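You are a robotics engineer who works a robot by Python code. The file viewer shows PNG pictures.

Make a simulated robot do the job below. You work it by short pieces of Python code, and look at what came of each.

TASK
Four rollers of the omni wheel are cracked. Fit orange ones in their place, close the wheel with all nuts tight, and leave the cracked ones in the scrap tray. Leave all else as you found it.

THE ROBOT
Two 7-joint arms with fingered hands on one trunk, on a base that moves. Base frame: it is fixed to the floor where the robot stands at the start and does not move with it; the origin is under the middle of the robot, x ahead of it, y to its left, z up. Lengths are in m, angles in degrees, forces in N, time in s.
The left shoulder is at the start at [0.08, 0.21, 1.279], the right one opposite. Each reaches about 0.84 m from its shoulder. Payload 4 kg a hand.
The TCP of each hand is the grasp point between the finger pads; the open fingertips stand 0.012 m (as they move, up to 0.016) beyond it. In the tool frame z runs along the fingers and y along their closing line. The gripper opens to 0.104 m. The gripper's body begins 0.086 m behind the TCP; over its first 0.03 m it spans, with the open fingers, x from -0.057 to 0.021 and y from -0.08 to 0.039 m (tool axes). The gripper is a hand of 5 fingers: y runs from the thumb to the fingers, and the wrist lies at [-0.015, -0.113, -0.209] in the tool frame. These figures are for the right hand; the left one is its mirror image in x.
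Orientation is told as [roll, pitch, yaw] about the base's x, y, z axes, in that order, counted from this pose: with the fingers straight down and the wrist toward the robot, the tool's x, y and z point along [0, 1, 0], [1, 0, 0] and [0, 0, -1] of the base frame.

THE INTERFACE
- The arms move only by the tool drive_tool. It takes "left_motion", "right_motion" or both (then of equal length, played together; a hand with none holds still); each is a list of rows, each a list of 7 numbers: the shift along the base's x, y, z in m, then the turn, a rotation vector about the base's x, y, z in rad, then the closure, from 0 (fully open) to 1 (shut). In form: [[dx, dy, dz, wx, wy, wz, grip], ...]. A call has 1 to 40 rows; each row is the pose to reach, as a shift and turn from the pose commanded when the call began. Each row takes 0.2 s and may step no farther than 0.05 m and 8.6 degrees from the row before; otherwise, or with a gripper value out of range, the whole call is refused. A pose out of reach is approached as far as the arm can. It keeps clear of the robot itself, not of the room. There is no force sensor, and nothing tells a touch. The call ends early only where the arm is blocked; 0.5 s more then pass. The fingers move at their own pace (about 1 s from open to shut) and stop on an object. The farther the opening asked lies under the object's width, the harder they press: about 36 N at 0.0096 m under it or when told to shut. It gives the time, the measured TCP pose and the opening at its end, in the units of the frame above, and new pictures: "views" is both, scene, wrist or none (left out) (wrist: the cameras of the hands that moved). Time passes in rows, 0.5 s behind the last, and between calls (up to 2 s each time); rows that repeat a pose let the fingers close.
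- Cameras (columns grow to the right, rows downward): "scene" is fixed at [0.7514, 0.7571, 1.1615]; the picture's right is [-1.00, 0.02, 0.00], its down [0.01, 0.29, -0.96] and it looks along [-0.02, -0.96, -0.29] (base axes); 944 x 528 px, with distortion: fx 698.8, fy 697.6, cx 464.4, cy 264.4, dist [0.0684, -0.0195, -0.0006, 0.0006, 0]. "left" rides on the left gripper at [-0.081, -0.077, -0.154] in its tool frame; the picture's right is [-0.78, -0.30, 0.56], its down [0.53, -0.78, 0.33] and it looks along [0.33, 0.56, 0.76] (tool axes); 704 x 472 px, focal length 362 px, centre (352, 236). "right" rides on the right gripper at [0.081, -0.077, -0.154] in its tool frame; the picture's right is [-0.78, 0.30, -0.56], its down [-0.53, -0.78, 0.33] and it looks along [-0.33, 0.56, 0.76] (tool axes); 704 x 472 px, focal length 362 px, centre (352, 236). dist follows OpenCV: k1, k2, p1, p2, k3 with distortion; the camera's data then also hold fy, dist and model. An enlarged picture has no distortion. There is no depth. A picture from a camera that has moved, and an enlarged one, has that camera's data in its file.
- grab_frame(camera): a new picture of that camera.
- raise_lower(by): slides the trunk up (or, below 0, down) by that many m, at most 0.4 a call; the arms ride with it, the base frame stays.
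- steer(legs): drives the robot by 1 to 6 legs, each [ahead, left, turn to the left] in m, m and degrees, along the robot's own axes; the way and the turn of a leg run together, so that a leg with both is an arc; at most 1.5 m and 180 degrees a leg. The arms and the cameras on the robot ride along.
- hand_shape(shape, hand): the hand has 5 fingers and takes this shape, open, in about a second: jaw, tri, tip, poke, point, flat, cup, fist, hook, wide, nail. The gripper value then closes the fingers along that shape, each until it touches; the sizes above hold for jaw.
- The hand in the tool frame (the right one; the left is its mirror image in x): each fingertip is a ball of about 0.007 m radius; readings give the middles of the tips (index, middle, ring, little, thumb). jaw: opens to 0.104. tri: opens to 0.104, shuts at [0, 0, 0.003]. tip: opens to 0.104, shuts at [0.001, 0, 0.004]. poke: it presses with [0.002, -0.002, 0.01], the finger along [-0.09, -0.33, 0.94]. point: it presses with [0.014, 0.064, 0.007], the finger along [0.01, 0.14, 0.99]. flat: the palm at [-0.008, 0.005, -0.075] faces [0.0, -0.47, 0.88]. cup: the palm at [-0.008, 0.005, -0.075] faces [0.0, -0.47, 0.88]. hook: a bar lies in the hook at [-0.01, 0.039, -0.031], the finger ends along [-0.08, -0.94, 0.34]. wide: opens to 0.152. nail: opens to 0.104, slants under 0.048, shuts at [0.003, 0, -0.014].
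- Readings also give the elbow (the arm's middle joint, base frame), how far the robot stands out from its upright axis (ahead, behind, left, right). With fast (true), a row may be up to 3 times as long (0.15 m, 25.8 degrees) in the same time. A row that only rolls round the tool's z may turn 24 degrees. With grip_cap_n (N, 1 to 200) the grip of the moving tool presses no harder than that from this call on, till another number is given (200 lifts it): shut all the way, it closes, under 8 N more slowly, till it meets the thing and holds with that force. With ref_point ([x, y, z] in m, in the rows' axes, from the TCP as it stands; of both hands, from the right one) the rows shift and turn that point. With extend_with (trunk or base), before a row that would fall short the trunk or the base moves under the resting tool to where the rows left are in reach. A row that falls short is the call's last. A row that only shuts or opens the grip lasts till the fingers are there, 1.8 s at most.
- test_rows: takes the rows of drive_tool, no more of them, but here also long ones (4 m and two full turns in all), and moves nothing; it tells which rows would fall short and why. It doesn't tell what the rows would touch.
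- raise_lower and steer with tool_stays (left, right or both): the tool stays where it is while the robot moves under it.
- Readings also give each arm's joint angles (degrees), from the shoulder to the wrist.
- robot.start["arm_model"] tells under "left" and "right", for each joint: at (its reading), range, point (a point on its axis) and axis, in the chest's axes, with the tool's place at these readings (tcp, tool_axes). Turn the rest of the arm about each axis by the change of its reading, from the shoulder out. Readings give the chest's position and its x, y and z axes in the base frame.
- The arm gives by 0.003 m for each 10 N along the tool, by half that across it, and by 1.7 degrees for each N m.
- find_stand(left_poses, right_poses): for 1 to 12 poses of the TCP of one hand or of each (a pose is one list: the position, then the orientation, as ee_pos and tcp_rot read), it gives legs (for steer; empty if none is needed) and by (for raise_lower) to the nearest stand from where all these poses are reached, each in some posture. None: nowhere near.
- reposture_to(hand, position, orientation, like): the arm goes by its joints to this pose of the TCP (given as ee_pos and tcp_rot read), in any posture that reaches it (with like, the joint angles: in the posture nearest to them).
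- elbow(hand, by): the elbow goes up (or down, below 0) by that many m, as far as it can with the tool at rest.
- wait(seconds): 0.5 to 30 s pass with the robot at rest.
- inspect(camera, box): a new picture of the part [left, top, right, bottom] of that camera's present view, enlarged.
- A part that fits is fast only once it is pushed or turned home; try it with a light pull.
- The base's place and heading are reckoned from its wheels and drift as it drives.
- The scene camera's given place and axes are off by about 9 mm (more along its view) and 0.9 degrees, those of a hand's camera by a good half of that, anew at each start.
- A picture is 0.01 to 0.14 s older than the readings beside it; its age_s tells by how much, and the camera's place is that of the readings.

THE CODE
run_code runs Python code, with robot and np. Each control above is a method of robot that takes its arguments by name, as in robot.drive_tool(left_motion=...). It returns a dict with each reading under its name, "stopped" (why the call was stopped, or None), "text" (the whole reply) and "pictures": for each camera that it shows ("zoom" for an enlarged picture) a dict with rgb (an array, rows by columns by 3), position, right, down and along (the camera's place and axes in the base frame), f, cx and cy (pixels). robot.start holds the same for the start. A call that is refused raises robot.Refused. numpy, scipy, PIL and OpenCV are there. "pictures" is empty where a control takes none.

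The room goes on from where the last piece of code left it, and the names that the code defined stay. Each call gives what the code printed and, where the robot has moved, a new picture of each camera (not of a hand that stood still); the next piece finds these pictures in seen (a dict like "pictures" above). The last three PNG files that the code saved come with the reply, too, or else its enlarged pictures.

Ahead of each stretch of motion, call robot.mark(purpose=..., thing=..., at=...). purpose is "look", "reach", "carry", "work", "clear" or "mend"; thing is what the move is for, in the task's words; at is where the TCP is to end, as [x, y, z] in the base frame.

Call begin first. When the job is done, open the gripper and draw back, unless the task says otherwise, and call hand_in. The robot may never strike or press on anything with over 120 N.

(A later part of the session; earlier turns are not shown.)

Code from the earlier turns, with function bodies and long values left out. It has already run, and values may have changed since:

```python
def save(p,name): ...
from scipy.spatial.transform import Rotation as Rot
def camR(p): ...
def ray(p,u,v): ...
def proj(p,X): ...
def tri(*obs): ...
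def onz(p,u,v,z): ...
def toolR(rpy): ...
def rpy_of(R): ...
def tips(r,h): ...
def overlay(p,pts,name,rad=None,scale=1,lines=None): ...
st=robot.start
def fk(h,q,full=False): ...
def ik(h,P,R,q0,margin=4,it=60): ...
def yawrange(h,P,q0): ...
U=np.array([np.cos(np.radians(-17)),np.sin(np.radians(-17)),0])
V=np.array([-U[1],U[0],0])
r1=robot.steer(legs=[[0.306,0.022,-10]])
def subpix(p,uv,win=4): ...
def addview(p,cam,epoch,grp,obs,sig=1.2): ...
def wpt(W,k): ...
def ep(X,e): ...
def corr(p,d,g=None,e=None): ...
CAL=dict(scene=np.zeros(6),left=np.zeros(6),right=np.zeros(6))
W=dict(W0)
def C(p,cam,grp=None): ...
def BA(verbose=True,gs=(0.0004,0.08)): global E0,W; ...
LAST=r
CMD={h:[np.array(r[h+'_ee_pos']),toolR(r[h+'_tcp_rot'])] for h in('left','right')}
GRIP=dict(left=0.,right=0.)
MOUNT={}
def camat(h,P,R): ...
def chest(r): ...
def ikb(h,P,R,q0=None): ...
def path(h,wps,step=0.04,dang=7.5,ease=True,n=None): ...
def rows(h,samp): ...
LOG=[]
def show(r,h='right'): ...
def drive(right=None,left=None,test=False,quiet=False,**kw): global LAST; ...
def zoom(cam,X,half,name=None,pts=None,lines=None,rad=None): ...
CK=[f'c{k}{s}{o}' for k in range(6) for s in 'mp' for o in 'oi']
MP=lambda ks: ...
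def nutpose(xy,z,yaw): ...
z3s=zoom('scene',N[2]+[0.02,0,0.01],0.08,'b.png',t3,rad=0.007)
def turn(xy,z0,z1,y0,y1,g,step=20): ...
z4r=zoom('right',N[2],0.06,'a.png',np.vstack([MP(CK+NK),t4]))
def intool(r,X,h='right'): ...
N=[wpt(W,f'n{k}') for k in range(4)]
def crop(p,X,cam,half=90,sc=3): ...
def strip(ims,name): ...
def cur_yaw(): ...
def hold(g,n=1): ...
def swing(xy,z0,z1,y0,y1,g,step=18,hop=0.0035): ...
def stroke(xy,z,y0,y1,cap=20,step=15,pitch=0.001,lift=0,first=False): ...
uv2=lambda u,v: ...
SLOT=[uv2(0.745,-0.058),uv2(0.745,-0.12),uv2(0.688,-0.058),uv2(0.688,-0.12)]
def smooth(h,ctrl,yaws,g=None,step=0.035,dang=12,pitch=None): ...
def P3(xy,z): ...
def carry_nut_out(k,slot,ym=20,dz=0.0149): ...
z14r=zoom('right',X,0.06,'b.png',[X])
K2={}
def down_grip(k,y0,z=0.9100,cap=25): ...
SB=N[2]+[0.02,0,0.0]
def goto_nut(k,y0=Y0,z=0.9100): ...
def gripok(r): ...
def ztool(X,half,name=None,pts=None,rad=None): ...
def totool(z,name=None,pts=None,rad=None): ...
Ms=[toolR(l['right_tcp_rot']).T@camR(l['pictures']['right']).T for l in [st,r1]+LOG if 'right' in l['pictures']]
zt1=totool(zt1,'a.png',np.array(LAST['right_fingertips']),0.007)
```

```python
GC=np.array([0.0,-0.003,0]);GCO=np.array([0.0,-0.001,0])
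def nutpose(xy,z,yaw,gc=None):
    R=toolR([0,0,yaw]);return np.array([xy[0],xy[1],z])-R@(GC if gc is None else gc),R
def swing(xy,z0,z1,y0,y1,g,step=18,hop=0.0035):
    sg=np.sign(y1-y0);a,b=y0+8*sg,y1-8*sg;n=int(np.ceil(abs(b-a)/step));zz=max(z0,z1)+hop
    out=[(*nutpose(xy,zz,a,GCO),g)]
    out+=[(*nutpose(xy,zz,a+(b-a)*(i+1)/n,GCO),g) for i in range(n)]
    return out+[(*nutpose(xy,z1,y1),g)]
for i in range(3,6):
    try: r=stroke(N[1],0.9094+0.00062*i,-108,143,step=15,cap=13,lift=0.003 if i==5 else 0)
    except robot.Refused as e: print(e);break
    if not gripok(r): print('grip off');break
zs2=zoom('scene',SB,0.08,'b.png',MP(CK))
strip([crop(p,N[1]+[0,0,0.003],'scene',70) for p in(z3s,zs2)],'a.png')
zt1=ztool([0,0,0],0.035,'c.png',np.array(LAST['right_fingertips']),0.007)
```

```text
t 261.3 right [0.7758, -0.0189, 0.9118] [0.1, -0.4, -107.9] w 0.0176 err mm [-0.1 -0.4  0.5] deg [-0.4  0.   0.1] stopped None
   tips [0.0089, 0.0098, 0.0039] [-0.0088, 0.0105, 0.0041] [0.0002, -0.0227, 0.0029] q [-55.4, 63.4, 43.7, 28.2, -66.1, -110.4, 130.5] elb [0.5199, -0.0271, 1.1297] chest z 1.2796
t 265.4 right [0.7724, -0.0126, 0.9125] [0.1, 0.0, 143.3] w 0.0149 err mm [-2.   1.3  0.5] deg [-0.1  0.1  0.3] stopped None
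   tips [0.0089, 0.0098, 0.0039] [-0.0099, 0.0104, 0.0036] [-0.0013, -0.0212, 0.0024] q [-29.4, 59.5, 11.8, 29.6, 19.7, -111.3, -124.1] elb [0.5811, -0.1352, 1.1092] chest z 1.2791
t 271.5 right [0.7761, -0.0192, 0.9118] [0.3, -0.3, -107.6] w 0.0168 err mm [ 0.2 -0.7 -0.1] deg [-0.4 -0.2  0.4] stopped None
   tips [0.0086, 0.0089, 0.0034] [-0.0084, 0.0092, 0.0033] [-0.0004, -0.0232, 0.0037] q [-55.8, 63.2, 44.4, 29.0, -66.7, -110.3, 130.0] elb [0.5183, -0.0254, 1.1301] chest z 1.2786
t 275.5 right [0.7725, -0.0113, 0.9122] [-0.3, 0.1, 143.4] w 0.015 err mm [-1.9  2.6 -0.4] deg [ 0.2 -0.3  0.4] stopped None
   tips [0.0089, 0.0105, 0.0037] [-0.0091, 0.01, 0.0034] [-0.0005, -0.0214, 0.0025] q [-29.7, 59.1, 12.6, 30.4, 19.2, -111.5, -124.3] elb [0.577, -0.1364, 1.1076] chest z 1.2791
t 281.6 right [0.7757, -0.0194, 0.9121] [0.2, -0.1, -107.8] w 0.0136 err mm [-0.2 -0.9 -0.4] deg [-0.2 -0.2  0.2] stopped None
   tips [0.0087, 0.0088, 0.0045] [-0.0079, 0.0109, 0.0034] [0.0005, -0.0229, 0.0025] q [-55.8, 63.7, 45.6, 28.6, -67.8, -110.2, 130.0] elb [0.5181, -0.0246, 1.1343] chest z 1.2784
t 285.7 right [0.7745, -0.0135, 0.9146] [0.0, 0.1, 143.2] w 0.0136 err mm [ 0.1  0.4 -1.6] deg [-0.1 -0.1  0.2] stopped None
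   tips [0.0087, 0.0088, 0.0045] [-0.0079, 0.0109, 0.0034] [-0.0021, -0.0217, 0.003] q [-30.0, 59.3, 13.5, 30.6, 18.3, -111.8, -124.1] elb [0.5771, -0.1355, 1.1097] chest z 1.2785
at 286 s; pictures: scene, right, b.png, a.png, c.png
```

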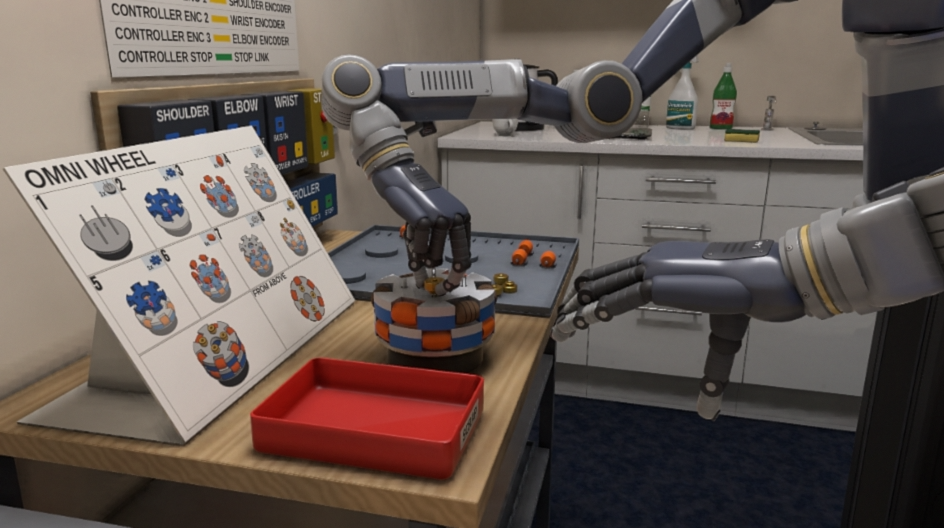

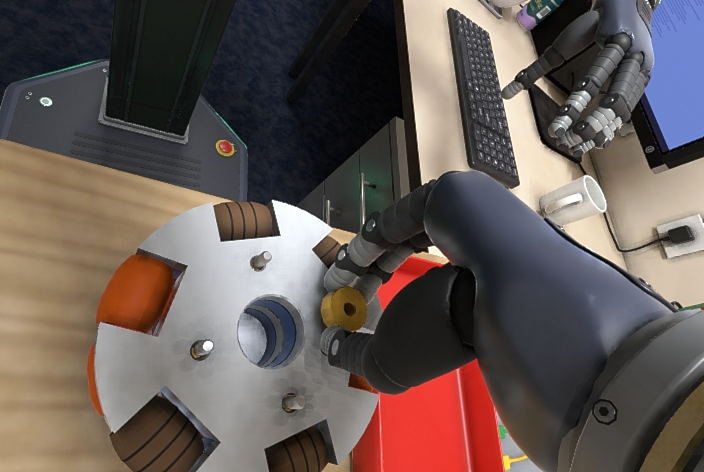

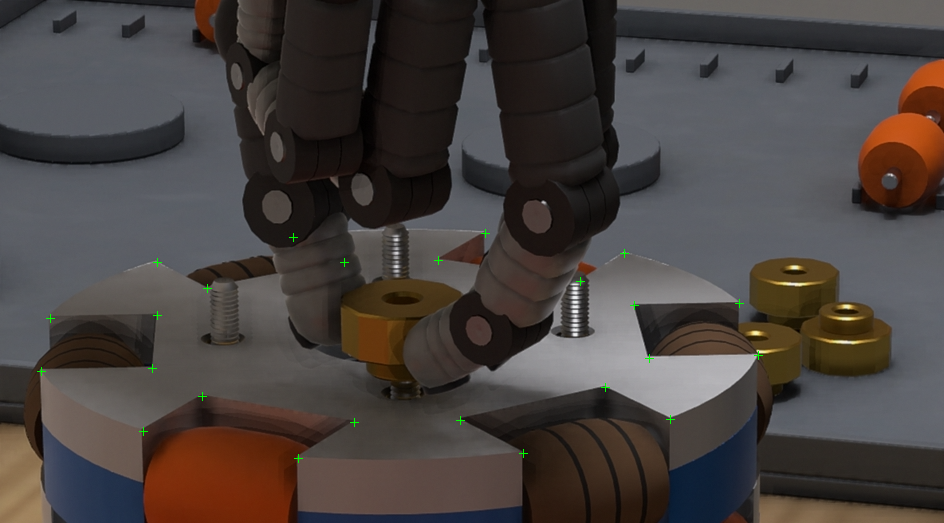

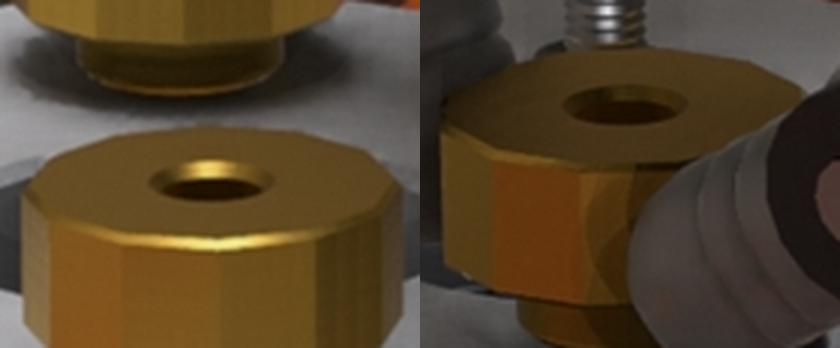

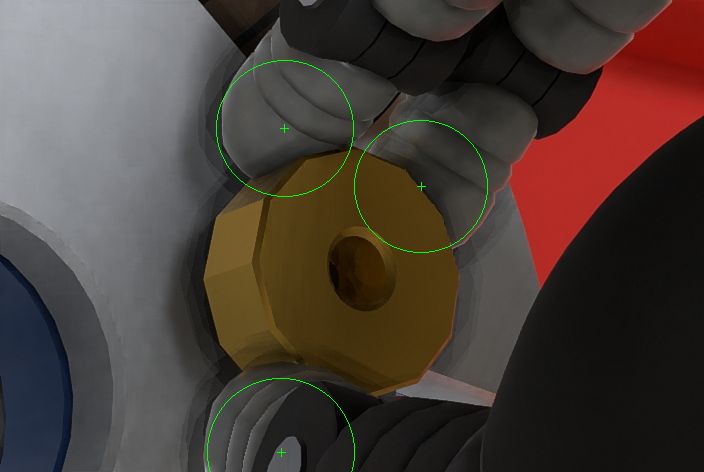

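```python
c=C(K2['nuts'],'right')
for n,u,v in[('A',307,327),('B',349,163),('flipped',393,295)]:
    X=onz(c,u,v,0.8205);print(n,X,X@U,X@V)
SLOT[2]=uv2(0.687,-0.155)
Pe,Re=nutpose(SLOT[2],0.8195,73)
robot.mark(purpose='carry',thing='nut',at=list(map(float,Pe)))
P0,R0_=CMD['right']
r=drive(right=[(P0+[0,0,d],R0_,1.0) for d in(0.003,0.007,0.012,0.02)],grip_cap_n=10)
zt2=ztool([0,0,0],0.035,'c.png',np.array(LAST['right_fingertips']),0.007);zs2=zoom('scene',SB+[0,0,0.01],0.08,'b.png',MP(CK))
```

```text
A [ 0.6922 -0.2781  0.8205] 0.7432324691986484 -0.06353117688772435
B [ 0.6784 -0.3356  0.8205] 0.7468948544447581 -0.12254253416919693
flipped [ 0.6669 -0.3003  0.8205] 0.7255737123842887 -0.09219156112391858
t 286.9 right [0.7742, -0.0146, 0.9364] [0.0, -0.1, 143.2] w 0.0126 err mm [-0.2 -0.7  0.2] deg [0.1 0.1 0.2] stopped None
   tips [0.0087, 0.0088, 0.0045] [-0.0091, 0.0098, 0.0038] [-0.0012, -0.0216, 0.0037] q [-30.2, 60.2, 13.7, 33.3, 18.7, -115.3, -122.4] elb [0.5787, -0.1319, 1.1146] chest z 1.2793
at 287 s; pictures: scene, right, c.png, b.png
```

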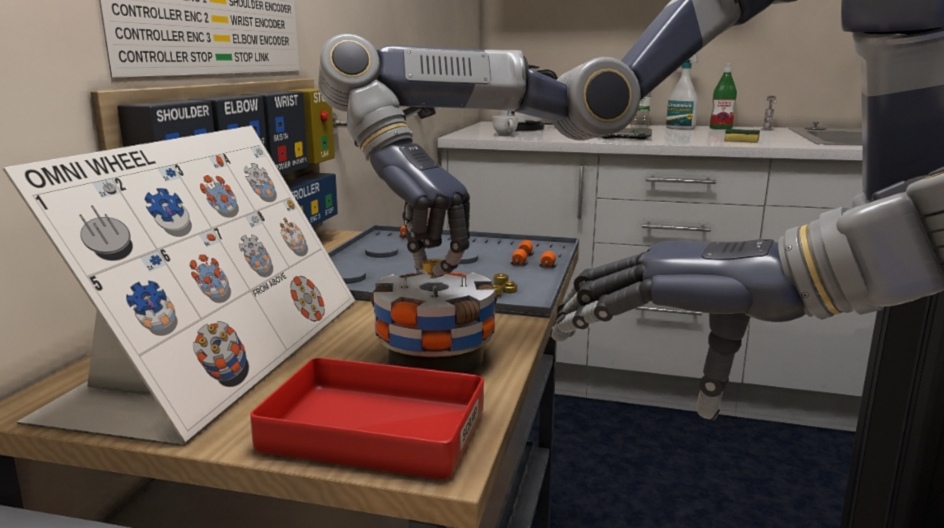

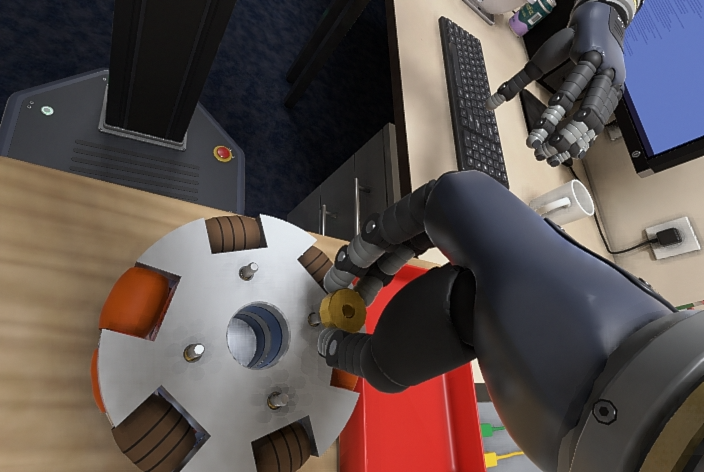

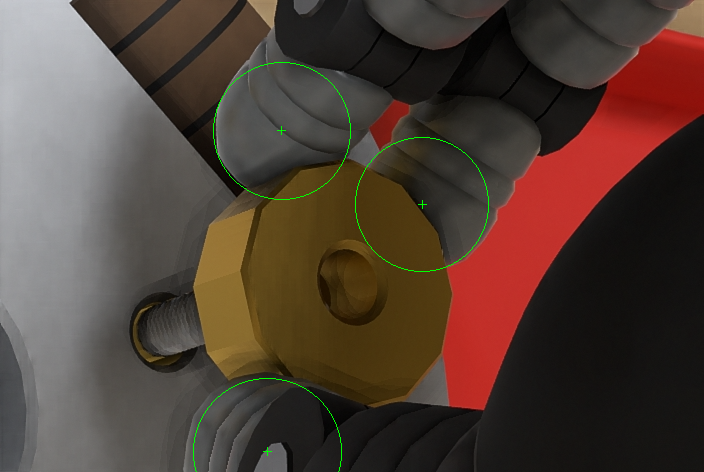

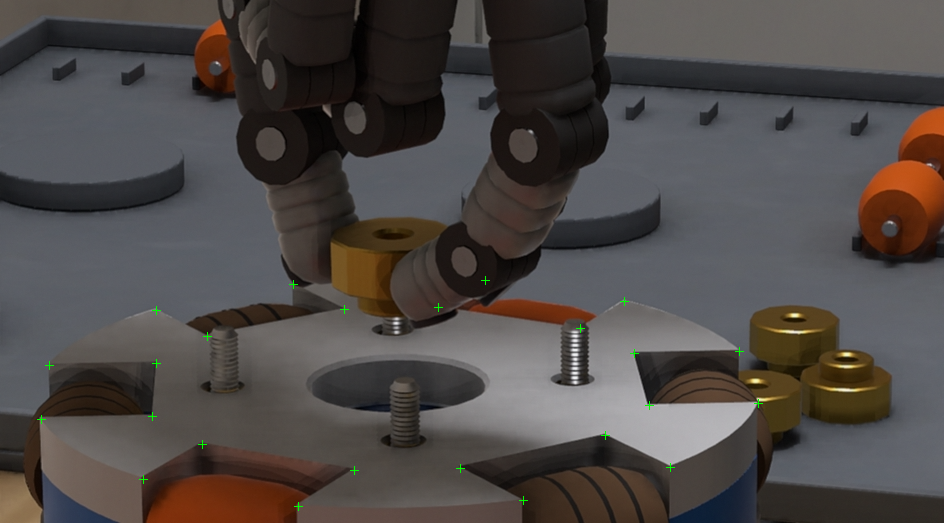

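```python
GF=np.array([0,-0.005,0])
Pe,Re=nutpose(SLOT[2],0.8190,73,GF);P0=CMD['right'][0].copy()
s=smooth('right',[P3(0.85*P0[:2]+0.15*Pe[:2],0.945),P3(0.35*P0[:2]+0.65*Pe[:2],0.92),P3(Pe,0.855),P3(Pe,0.828)],[130,98,75,73],dang=6.5,step=0.033)
r=drive(right=s+[(P3(Pe,0.822),Re,1.0),(Pe,Re,1.0)])
X=P3(SLOT[2],0.8205)
zt2=ztool([0,0,0],0.035,'c.png',np.array(LAST['right_fingertips']),0.007);zoom('scene',X,0.06,'b.png',[X]);
```

```text
t 291.7 right [0.6115, -0.3452, 0.818] [0.2, 0.0, 72.9] w 0.0129 err mm [-1.6 -0.9 -1. ] deg [ 0.1  0.2 -0.1] stopped None
   tips [0.0087, 0.0088, 0.0045] [-0.0091, 0.0098, 0.0038] [-0.0012, -0.0216, 0.0037] q [76.5, 17.7, -55.2, 83.8, 51.0, -101.8, -99.1] elb [0.3359, -0.3061, 0.9852] chest z 1.278
at 292 s; pictures: scene, right, c.png, b.png
```

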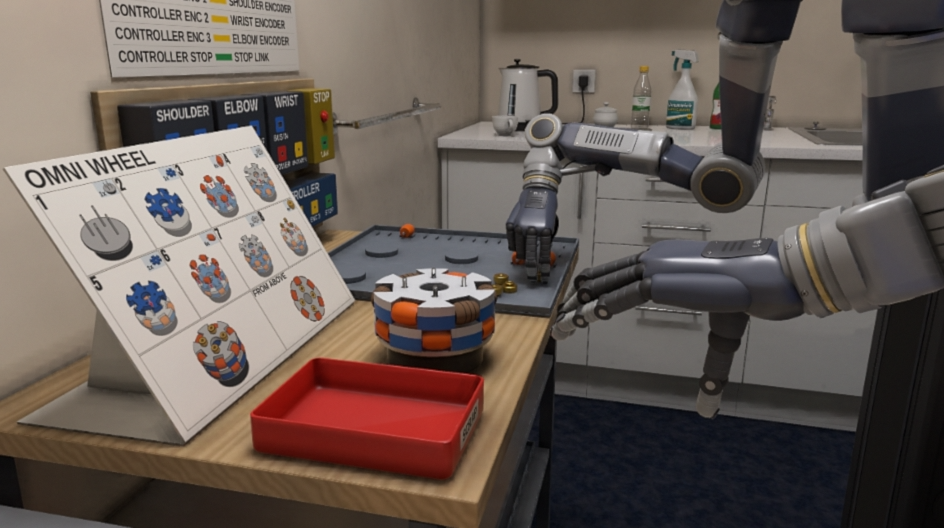

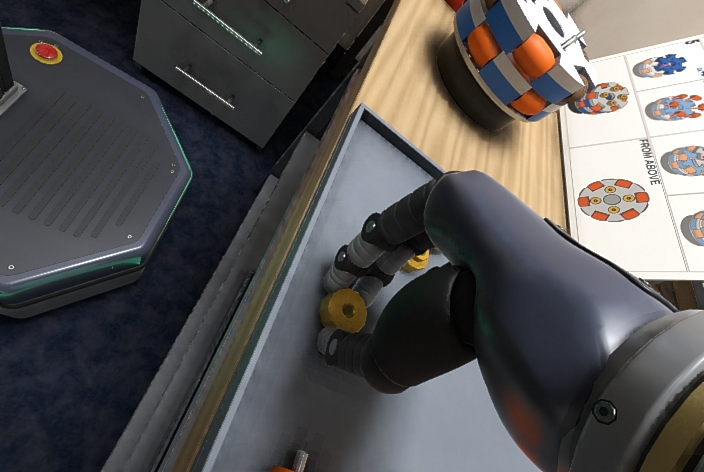

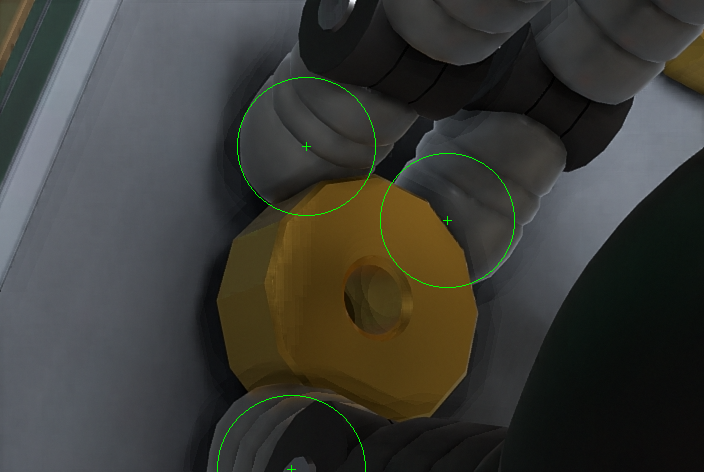

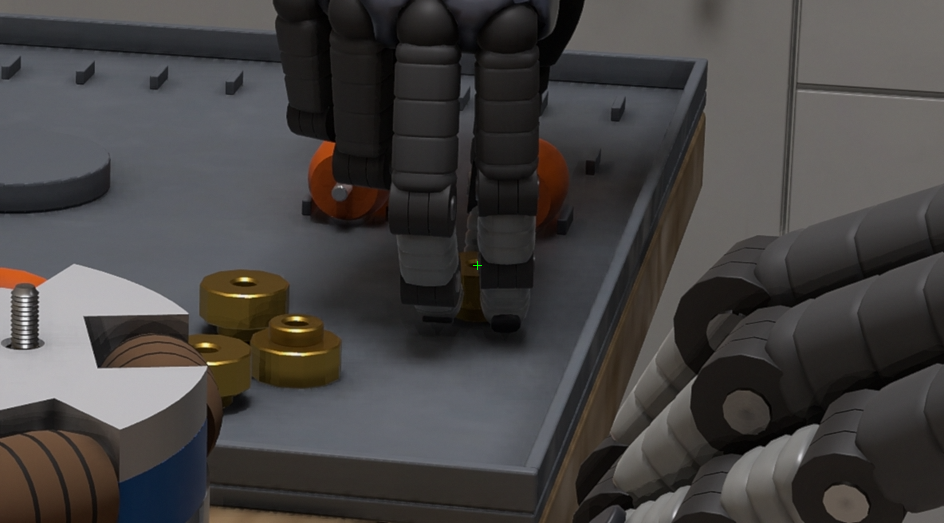

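```python
WC=np.array([W['cx'],W['cy'],W['zt']]);YP=W['phi']-30
def e(a): return np.array([np.cos(np.radians(a)),np.sin(np.radians(a)),0])
PG=P3(WC+0.048*e(YP),0.8945);print(PG,YP)
robot.mark(purpose='reach',thing='top plate',at=list(map(float,PG)))
P0=CMD['right'][0].copy()
s=hold(0.58);GRIP['right']=0.58
s+=smooth('right',[P0+[0,0,0.012],P0+[0,0,0.05],P3(0.6*P0[:2]+0.4*PG[:2],0.925),P3(0.1*P0[:2]+0.9*PG[:2],0.945),P3(PG,0.925)],[73,68,30,YP+8,YP],g=[0.58,0.58,0.45,0.34,0.33],dang=7)
r=drive(right=s,fast=True)
t=tips(r,'right')
zp=zoom('right',WC,0.11,'a.png',MP(CK));zoom('scene',WC,0.1,'b.png',t,rad=0.007);zoom('scene',X,0.06,'c.png',[X]);
```

```text
[ 0.8219 -0.0731  0.8945] -26.64923949203807
t 297.6 right [0.8212, -0.0731, 0.9244] [0.1, -0.3, -26.5] w 0.0704 err mm [-0.7  0.  -0.6] deg [-0.  -0.3  0.1] stopped None
   tips [0.0089, 0.0416, 0.0038] [-0.0087, 0.042, 0.0041] [0.0002, -0.0428, 0.003] q [-4.6, 40.3, -52.6, 79.8, -3.9, -92.9, 69.6] elb [0.5327, -0.2574, 1.0398] chest z 1.2789
at 298 s; pictures: scene, right, a.png, b.png, c.png
```

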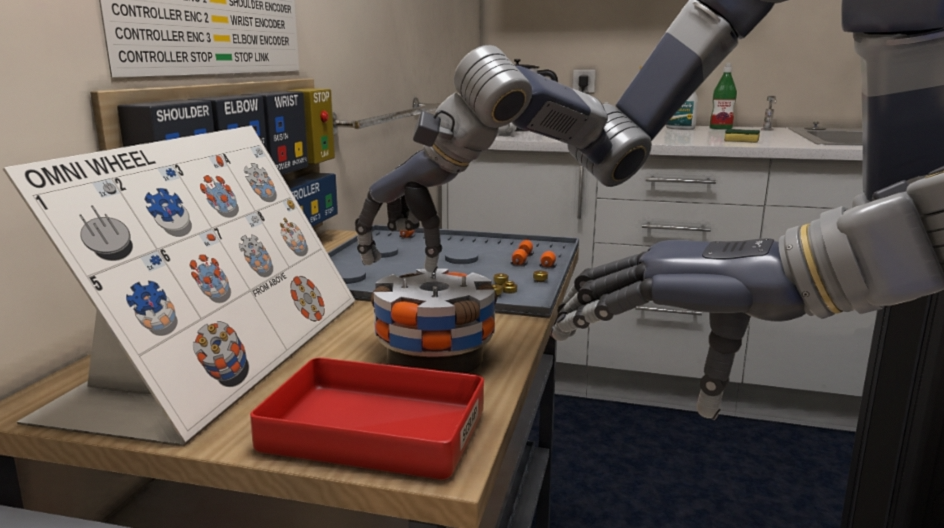

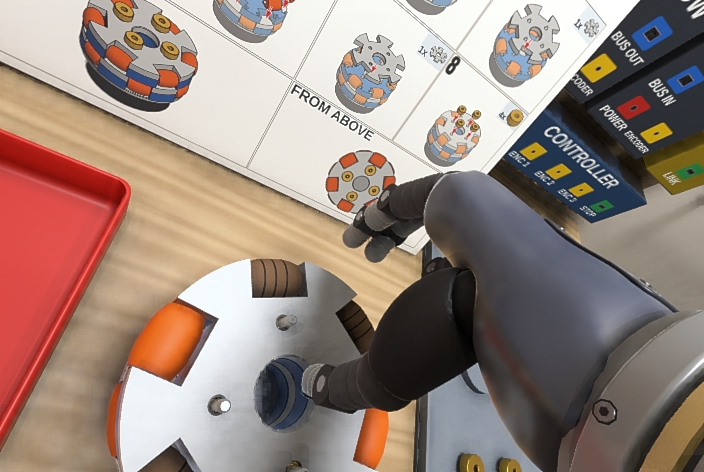

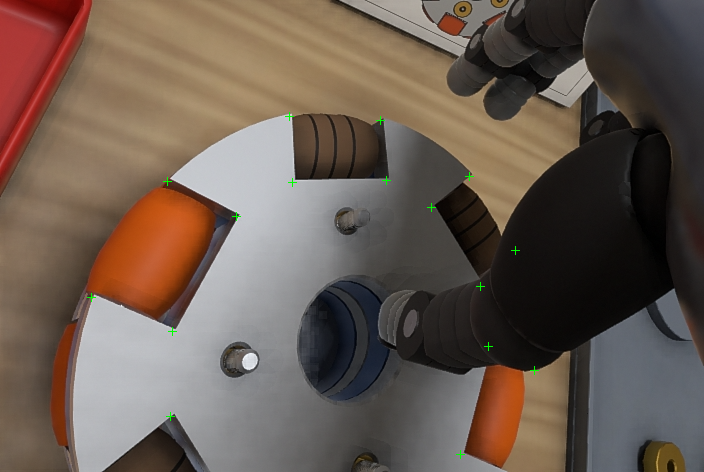

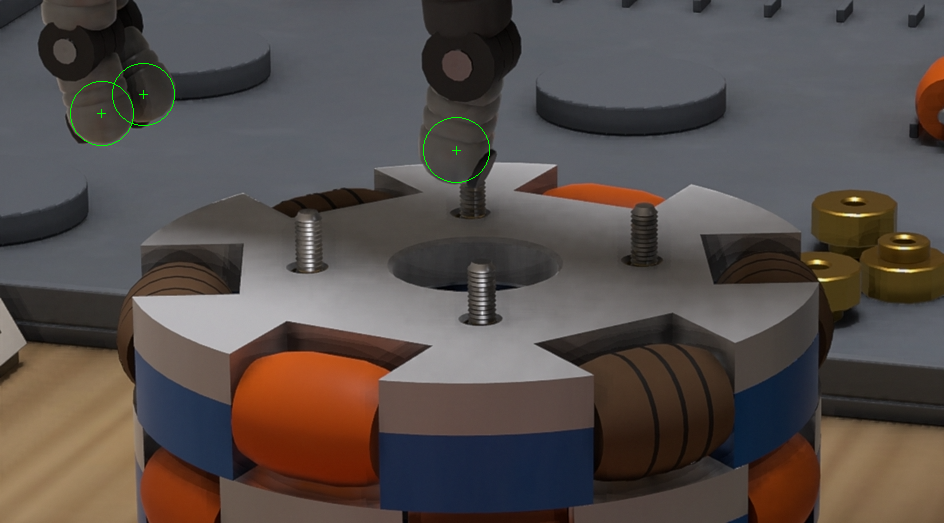

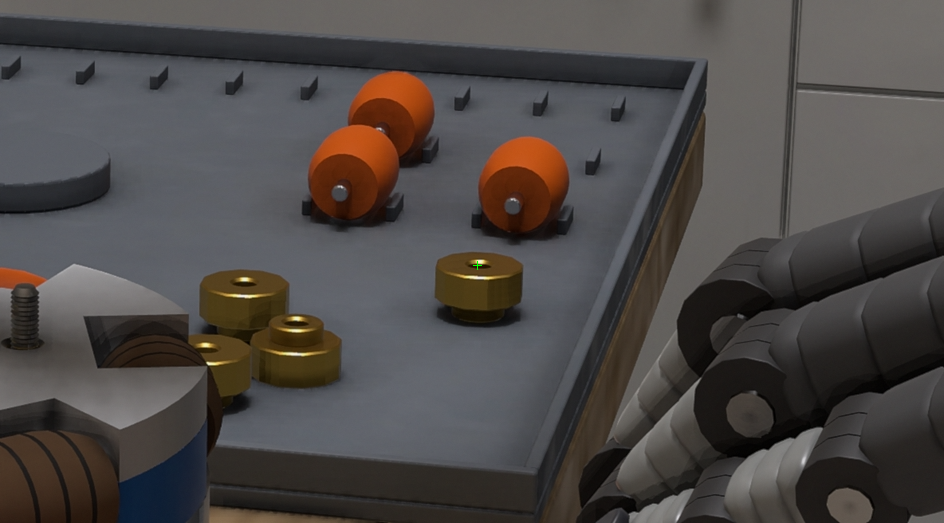

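```python
K2['plate_r']=zp;K2['studs_s']=zoom('scene',WC,0.08)
R=CMD['right'][1]
r=drive(right=[(P3(PG,z),R,0.33) for z in(0.914,0.903,0.897,0.8945)]+[(PG,R,1.0)],grip_cap_n=22)
t=tips(r,'right')
zp1=ztool([0,-0.04,0],0.11,'a.png');K2['plate_grip_t']=zp1;K2['plate_grip_cmd']=[CMD['right'][0].copy(),CMD['right'][1].copy()]
zsp=zoom('scene',WC+[0.01,0,0],0.1,'b.png',t,rad=0.007)
```

```text
t 299.9 right [0.8219, -0.0728, 0.8949] [0.0, -0.3, -26.4] w 0.0532 err mm [0.  0.3 0.4] deg [-0.1 -0.3  0.2] stopped None
   tips [0.0091, 0.0307, 0.0047] [-0.0086, 0.0321, 0.0037] [0.0001, -0.0387, 0.0028] q [-4.6, 37.9, -53.3, 76.6, -5.7, -88.2, 71.0] elb [0.5211, -0.2567, 1.0372] chest z 1.2788
at 300 s; pictures: scene, right, a.png, b.png
```

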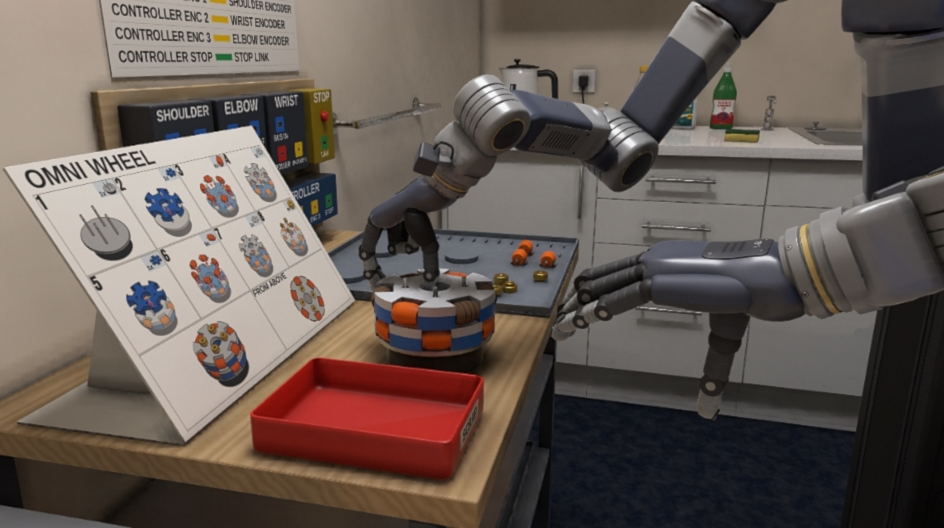

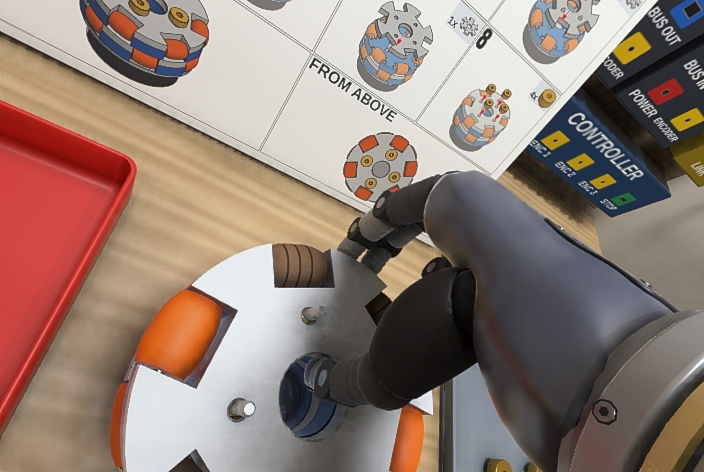

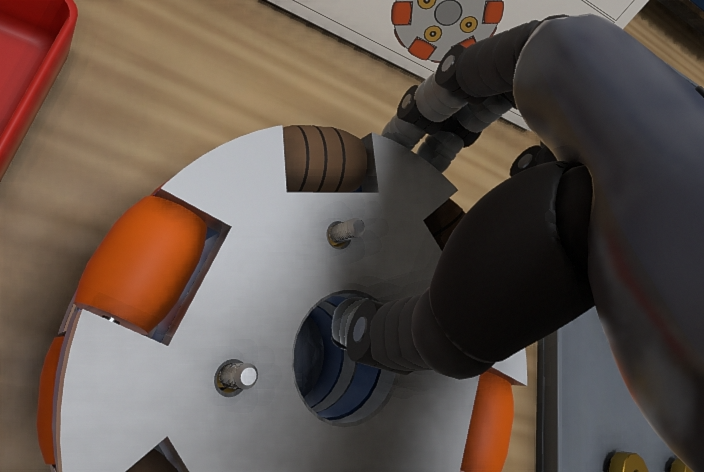

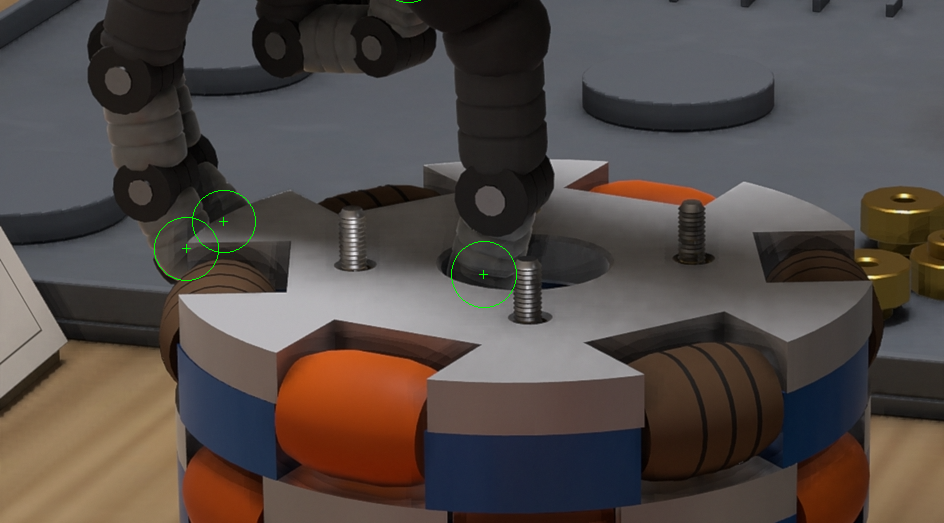

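```python
PED=np.array([0.7847,-0.3267,0.8133])
robot.mark(purpose='carry',thing='top plate',at=list(map(float,PED+0.048*e(YP)+[0,0,0.01])))
r=drive(right=[(PG+[0,0,d],R,1.0) for d in(0.002,0.004,0.006,0.008)])
zp2=ztool([0,-0.04,0],0.11,'a.png');zsp2=zoom('scene',WC+[0.01,0,0],0.1,'b.png');zoom('left',WC,0.11,'c.png');
```

```text
t 301.1 right [0.8225, -0.0739, 0.9028] [0.2, -0.4, -26.3] w 0.0455 err mm [ 0.6 -0.8  0.3] deg [ 0.  -0.4  0.3] stopped None
   tips [0.0091, 0.0291, 0.004] [-0.0092, 0.0286, 0.0038] [0.001, -0.0367, 0.0023] q [-4.6, 38.3, -53.0, 77.6, -5.5, -89.3, 70.6] elb [0.5228, -0.2576, 1.0346] chest z 1.2788
at 301 s; pictures: scene, right, a.png, b.png, c.png
```

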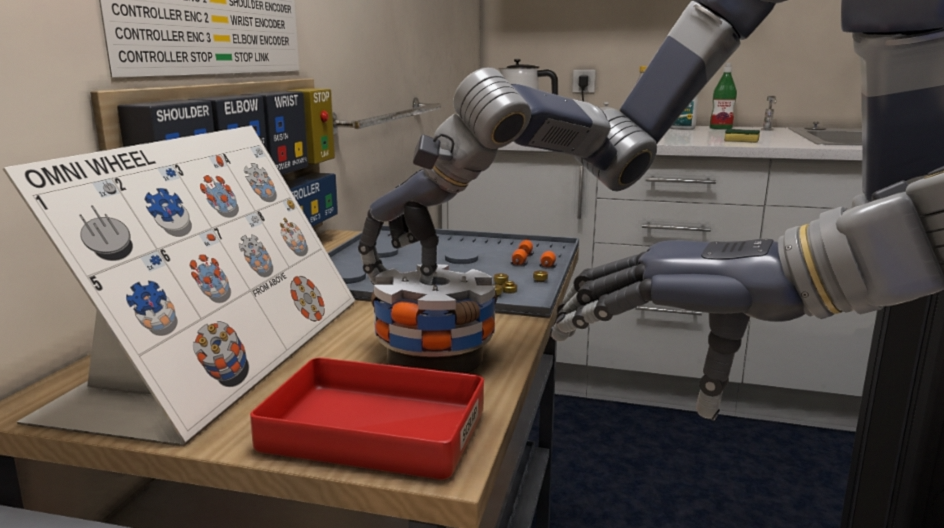

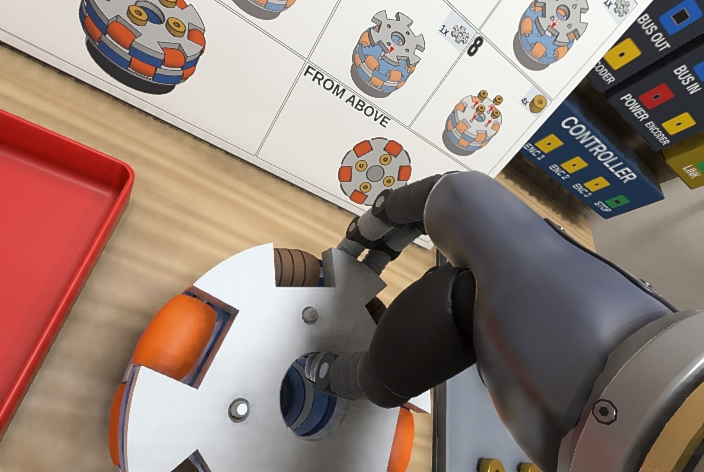

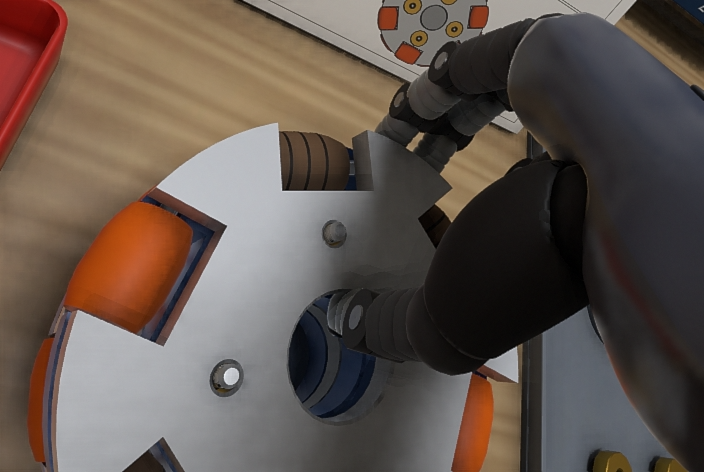

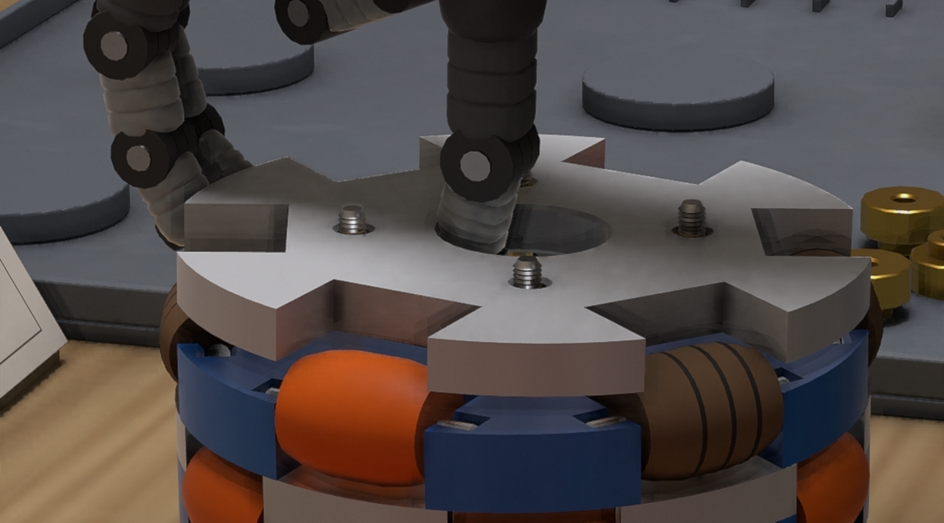

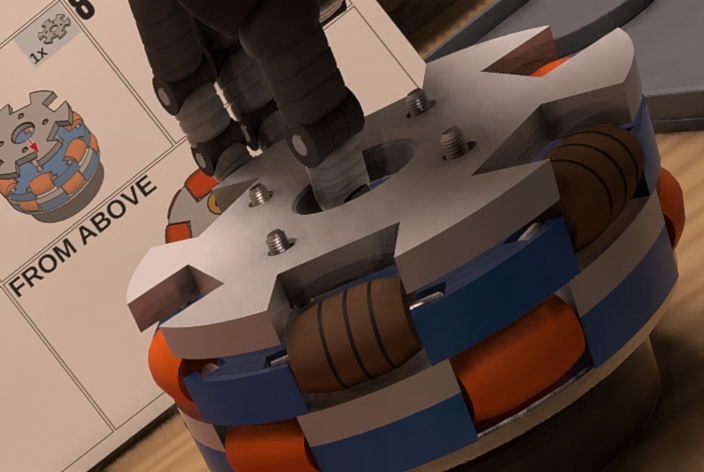

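```python
c=C(K2['mat'],'right')
circ=lambda X,r,n=40:[X+r*e(a) for a in np.linspace(0,360,n)]
PP=PED-0.009*V
overlay(c,[PED],'a.png',lines=[circ(PED,0.027),circ(PP,0.0745),[u*U-0.0068*V+[0,0,0.8156] for u in(0.645,0.95)]])
```

```text
at 301 s; pictures: a.png
```

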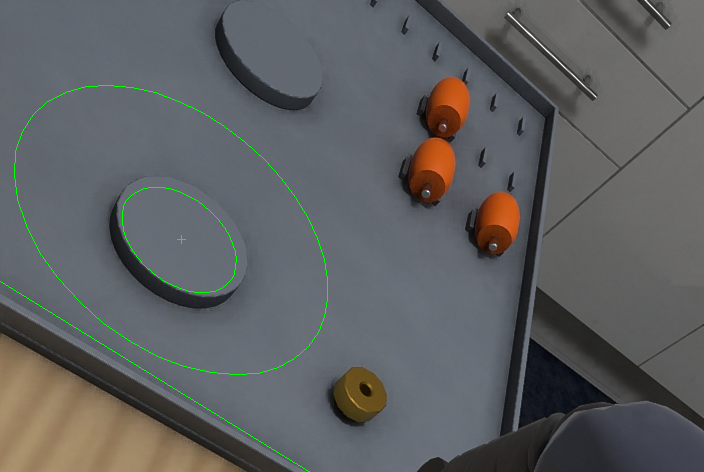

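```python
PP=PED-0.003*V;PD=P3(PP+0.048*e(YP),0.8238)
P0=CMD['right'][0].copy()
s=[(P0+[0,0,d],R,1.0) for d in(0.003,0.007,0.012,0.019)]
keep=CMD['right'];CMD['right']=[s[-1][0],R]
s+=smooth('right',[P3(P0,0.936),P3(0.6*P0[:2]+0.4*PD[:2],0.938),P3(0.15*P0[:2]+0.85*PD[:2],0.905),P3(PD,0.855),P3(PD,0.834)],[YP]*5,step=0.028)
CMD['right']=keep
r=drive(right=s+[(P3(PD,0.828),R,1.0),(P3(PD,0.8255),R,1.0),(PD,R,1.0)])
zp3=ztool([0,-0.04,0],0.11,'a.png');zoom('scene',PP,0.1,'b.png',[PP]);zw_s=zoom('scene',WC,0.085,'c.png')
```

```text
t 306.1 right [0.8268, -0.3532, 0.8268] [0.4, 0.1, -26.4] w 0.0451 err mm [ 0.1 -2.1  3. ] deg [ 0.4 -0.1  0.2] stopped None
   tips [0.0087, 0.0279, 0.0041] [-0.0092, 0.0286, 0.0038] [0.0001, -0.0356, 0.0026] q [37.5, 26.6, -50.2, 75.1, 2.0, -60.1, 31.8] elb [0.419, -0.3264, 1.006] chest z 1.279
at 306 s; pictures: scene, right, a.png, b.png, c.png
```

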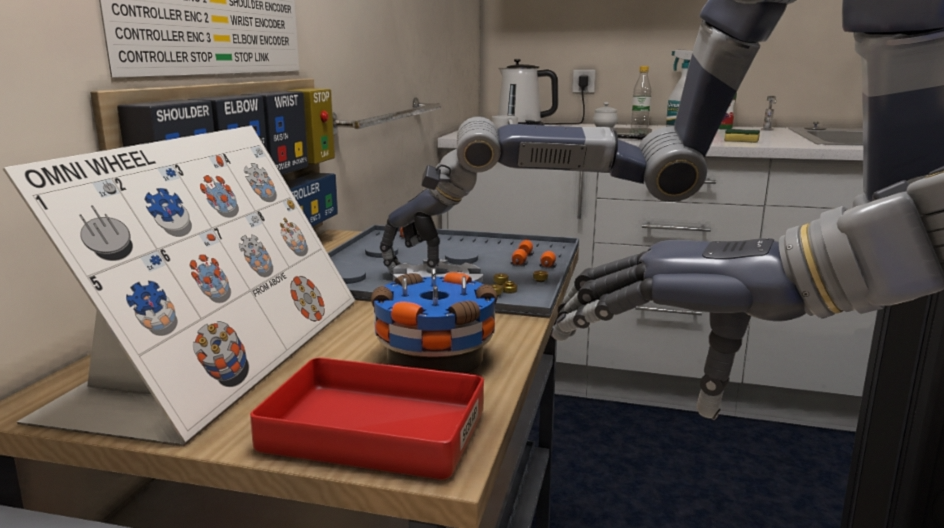

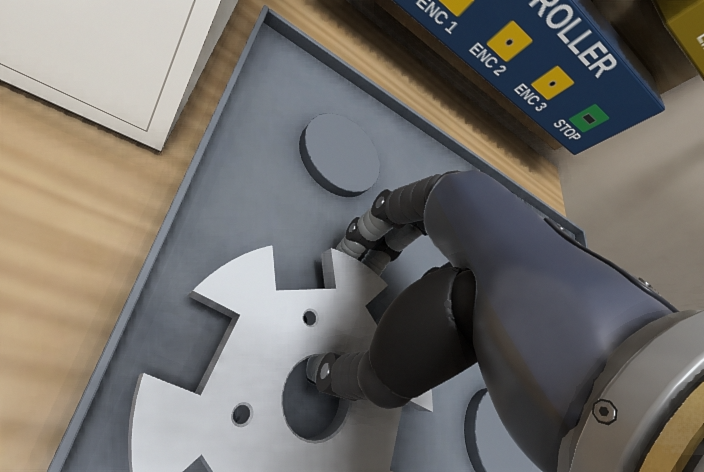

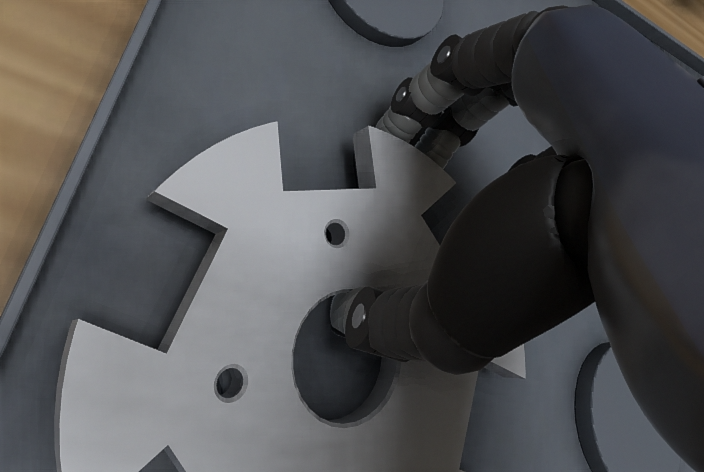

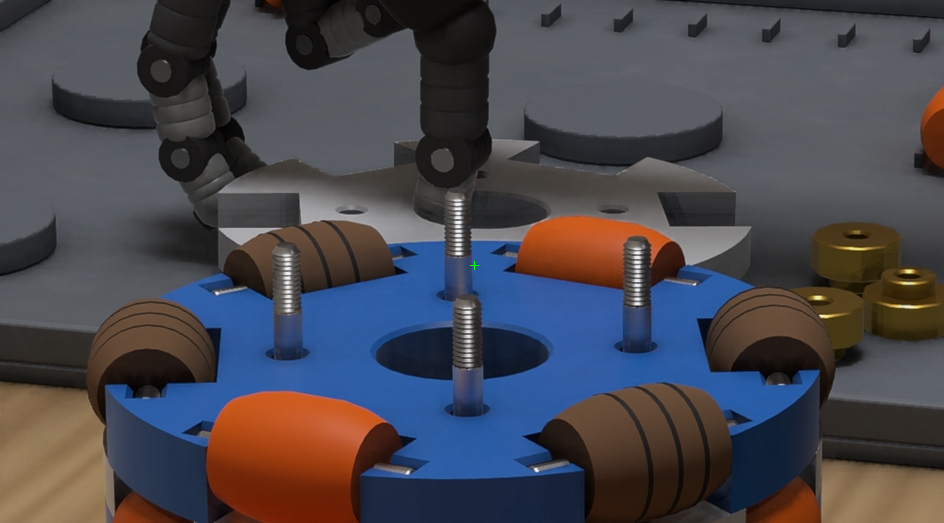

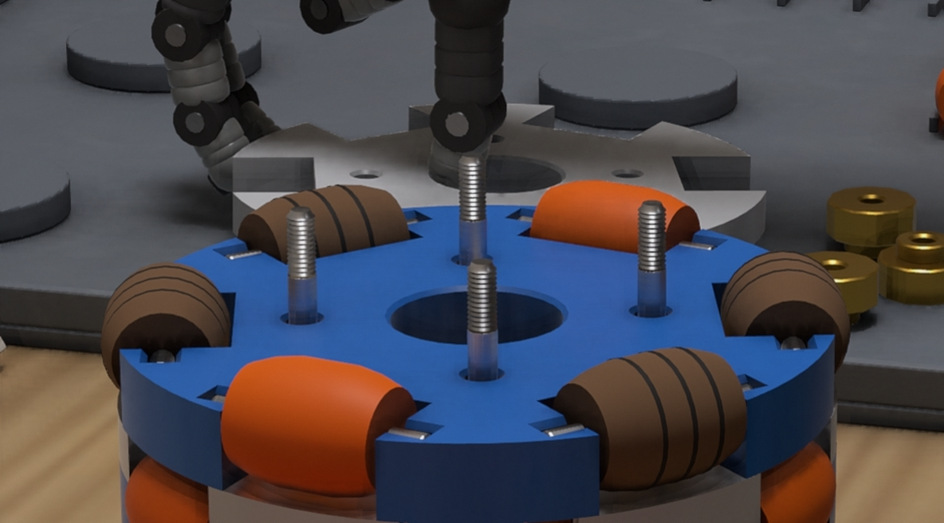

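```python
c=C(zw_s,'scene')
ZB=0.8851
def pk(k): a=W['phi']+60*k;return e(a),e(a+90)
def onplane(p,u,v,X0,n):
    o,d=ray(p,u,v);return o+d*((X0-o)@n)/(d@n)
def cyl(X,k): er,et=pk(k);d=X-WC;return np.array([d@er,d@et,X[2]])
for k,sg,u,v in[(0,1,161,357),(3,-1,794,344),(1,1,428,437),(2,-1,549,433)]:
    for L in(0.023,0.025):
        er,et=pk(k);print(k,L,cyl(onplane(c,u,v,WC+sg*L*et,et),k))
for k,sg,u,v in[(1,1,377,440),(2,-1,598,434),(0,1,120,349),(3,-1,834,335)]:
    er,et=pk(k);print('blue corner',cyl(onplane(c,u,v,WC+sg*W['w']*et,et),k))
RC,ZR=0.0650,0.8822
def rollpose(k,case,tilt=35,off=0.002,gy=-0.003,back=0):
    er,et=pk(k);a=W['phi']+60*k;Xc=P3(WC+RC*er,ZR)
    yaw=a if case=='B' else a+180;yaw=(yaw+170)%360-170
    R=toolR([0,tilt if case=='B' else -tilt,yaw])
    return Xc-R@np.array([0,gy,0.0035+off+back]),R
for k,case in[(5,'B'),(0,'B'),(2,'B'),(2,'A'),(3,'A'),(3,'B')]:
    P,R_=rollpose(k,case);print(k,case,P,ikb('right',P,R_,q0=[-25,35,0,70,0,-90,0]))
    print('   ',robot.test_rows(right_motion=rows('right',[(CMD['right'][0]+[0,0,0.12],CMD['right'][1],0.6),(P+[0,0,0.05],R_,0.6),(P,R_,0.6)]))['text'][:330])
```

```text
0 0.023 [0.064  0.023  0.8857]
0 0.025 [0.0639 0.025  0.8864]
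3 0.023 [ 0.0635 -0.023   0.8854]
3 0.025 [ 0.0633 -0.025   0.8861]
1 0.023 [0.0627 0.023  0.8835]
1 0.025 [0.0663 0.025  0.885 ]
2 0.023 [ 0.0633 -0.023   0.8839]
2 0.025 [ 0.0664 -0.025   0.8853]
blue corner [0.0721 0.0171 0.8851]
blue corner [ 0.0715 -0.0171  0.885 ]
blue corner [0.0725 0.0171 0.8855]
blue corner [ 0.0723 -0.0171  0.885 ]
5 B [ 0.8178 -0.1106  0.885 ] (array([-28.,  44.,  16.,  57., -13., -99.,  61.]), True, array([ 0.529, -0.159,  1.05 ]), array([ 0.82 , -0.141,  1.121]))
    every row is in reach
right fingertips at the last pose, as now bent (base frame): [[0.837, -0.124, 0.866], [0.822, -0.134, 0.865], [0.815, -0.153, 0.942], [0.807, -0.162, 0.946], [0.8, -0.085, 0.903]]
0 B [ 0.8495 -0.0475  0.885 ] (array([-27.,  62.,   2.,  24.,  -2., -84.,  13.]), True, array([ 0.589, -0.147,  1.121]), array([ 0.877, -0.061,  1.121]))
    every row is in reach
right fingertips at the last pose, as now bent (base frame): [[0.869, -0.038, 0.866], [0.871, -0.056, 0.865], [0.884, -0.071, 0.942], [0.888, -0.083, 0.946], [0.818, -0.05, 0.903]]
2 B [0.7402 0.0074 0.885 ] (array([ -30.,   43.,  -27.,   61.,   21., -100.,  -79.]), True, array([ 0.531, -0.168,  1.05 ]), array([0.738, 0.038, 1.121]))
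    every row is in reach
right fingertips at the last pose, as now bent (base frame): [[0.721, 0.019, 0.866], [0.736, 0.03, 0.865], [0.742, 0.049, 0.942], [0.751, 0.058, 0.946], [0.757, -0.019, 0.903]]
2 A [0.7429 0.0033 0.8884] (array([ -68.,   41.,    5.,   36.,  -70., -106.,  109.]), True, array([ 0.441, -0.07 ,  1.04 ]), array([0.613, 0.173, 0.995]))
    every row is in reach
right fingertips at the last pose, as now bent (base frame): [[0.764, -0.013, 0.901], [0.749, -0.024, 0.902], [0.699, 0.024, 0.939], [0.687, 0.02, 0.944], [0.727, 0.026, 0.865]]
3 A [ 0.7134 -0.0554  0.8884] (array([-32., -14., -15., 100., -68., -37.,  71.]), True, array([ 0.263, -0.265,  0.993]), array([ 0.502, -0.083,  0.995]))
    every row is in reach
right fingertips at the last pose, as now bent (base frame): [[0.738, -0.046, 0.901], [0.74, -0.063, 0.902], [0.673, -0.084, 0.94], [0.671, -0.096, 0.944], [0.686, -0.058, 0.865]]
3 B [ 0.7085 -0.0557  0.885 ] (array([  -3.,   33.,  -53.,   86.,   29., -107., -135.]), True, array([ 0.498, -0.26 ,  1.023]), array([ 0.681, -0.042,  1.121]))
    every row is in reach
right fingertips at the last pose, as now bent (base frame): [[0.688, -0.067, 0.866], [0.686, -0.049, 0.865], [0.673, -0.033, 0.942], [0.67, -0.021, 0.946], [0.739, -0.054, 0.903]]
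at 306 s; pictures: scene
```

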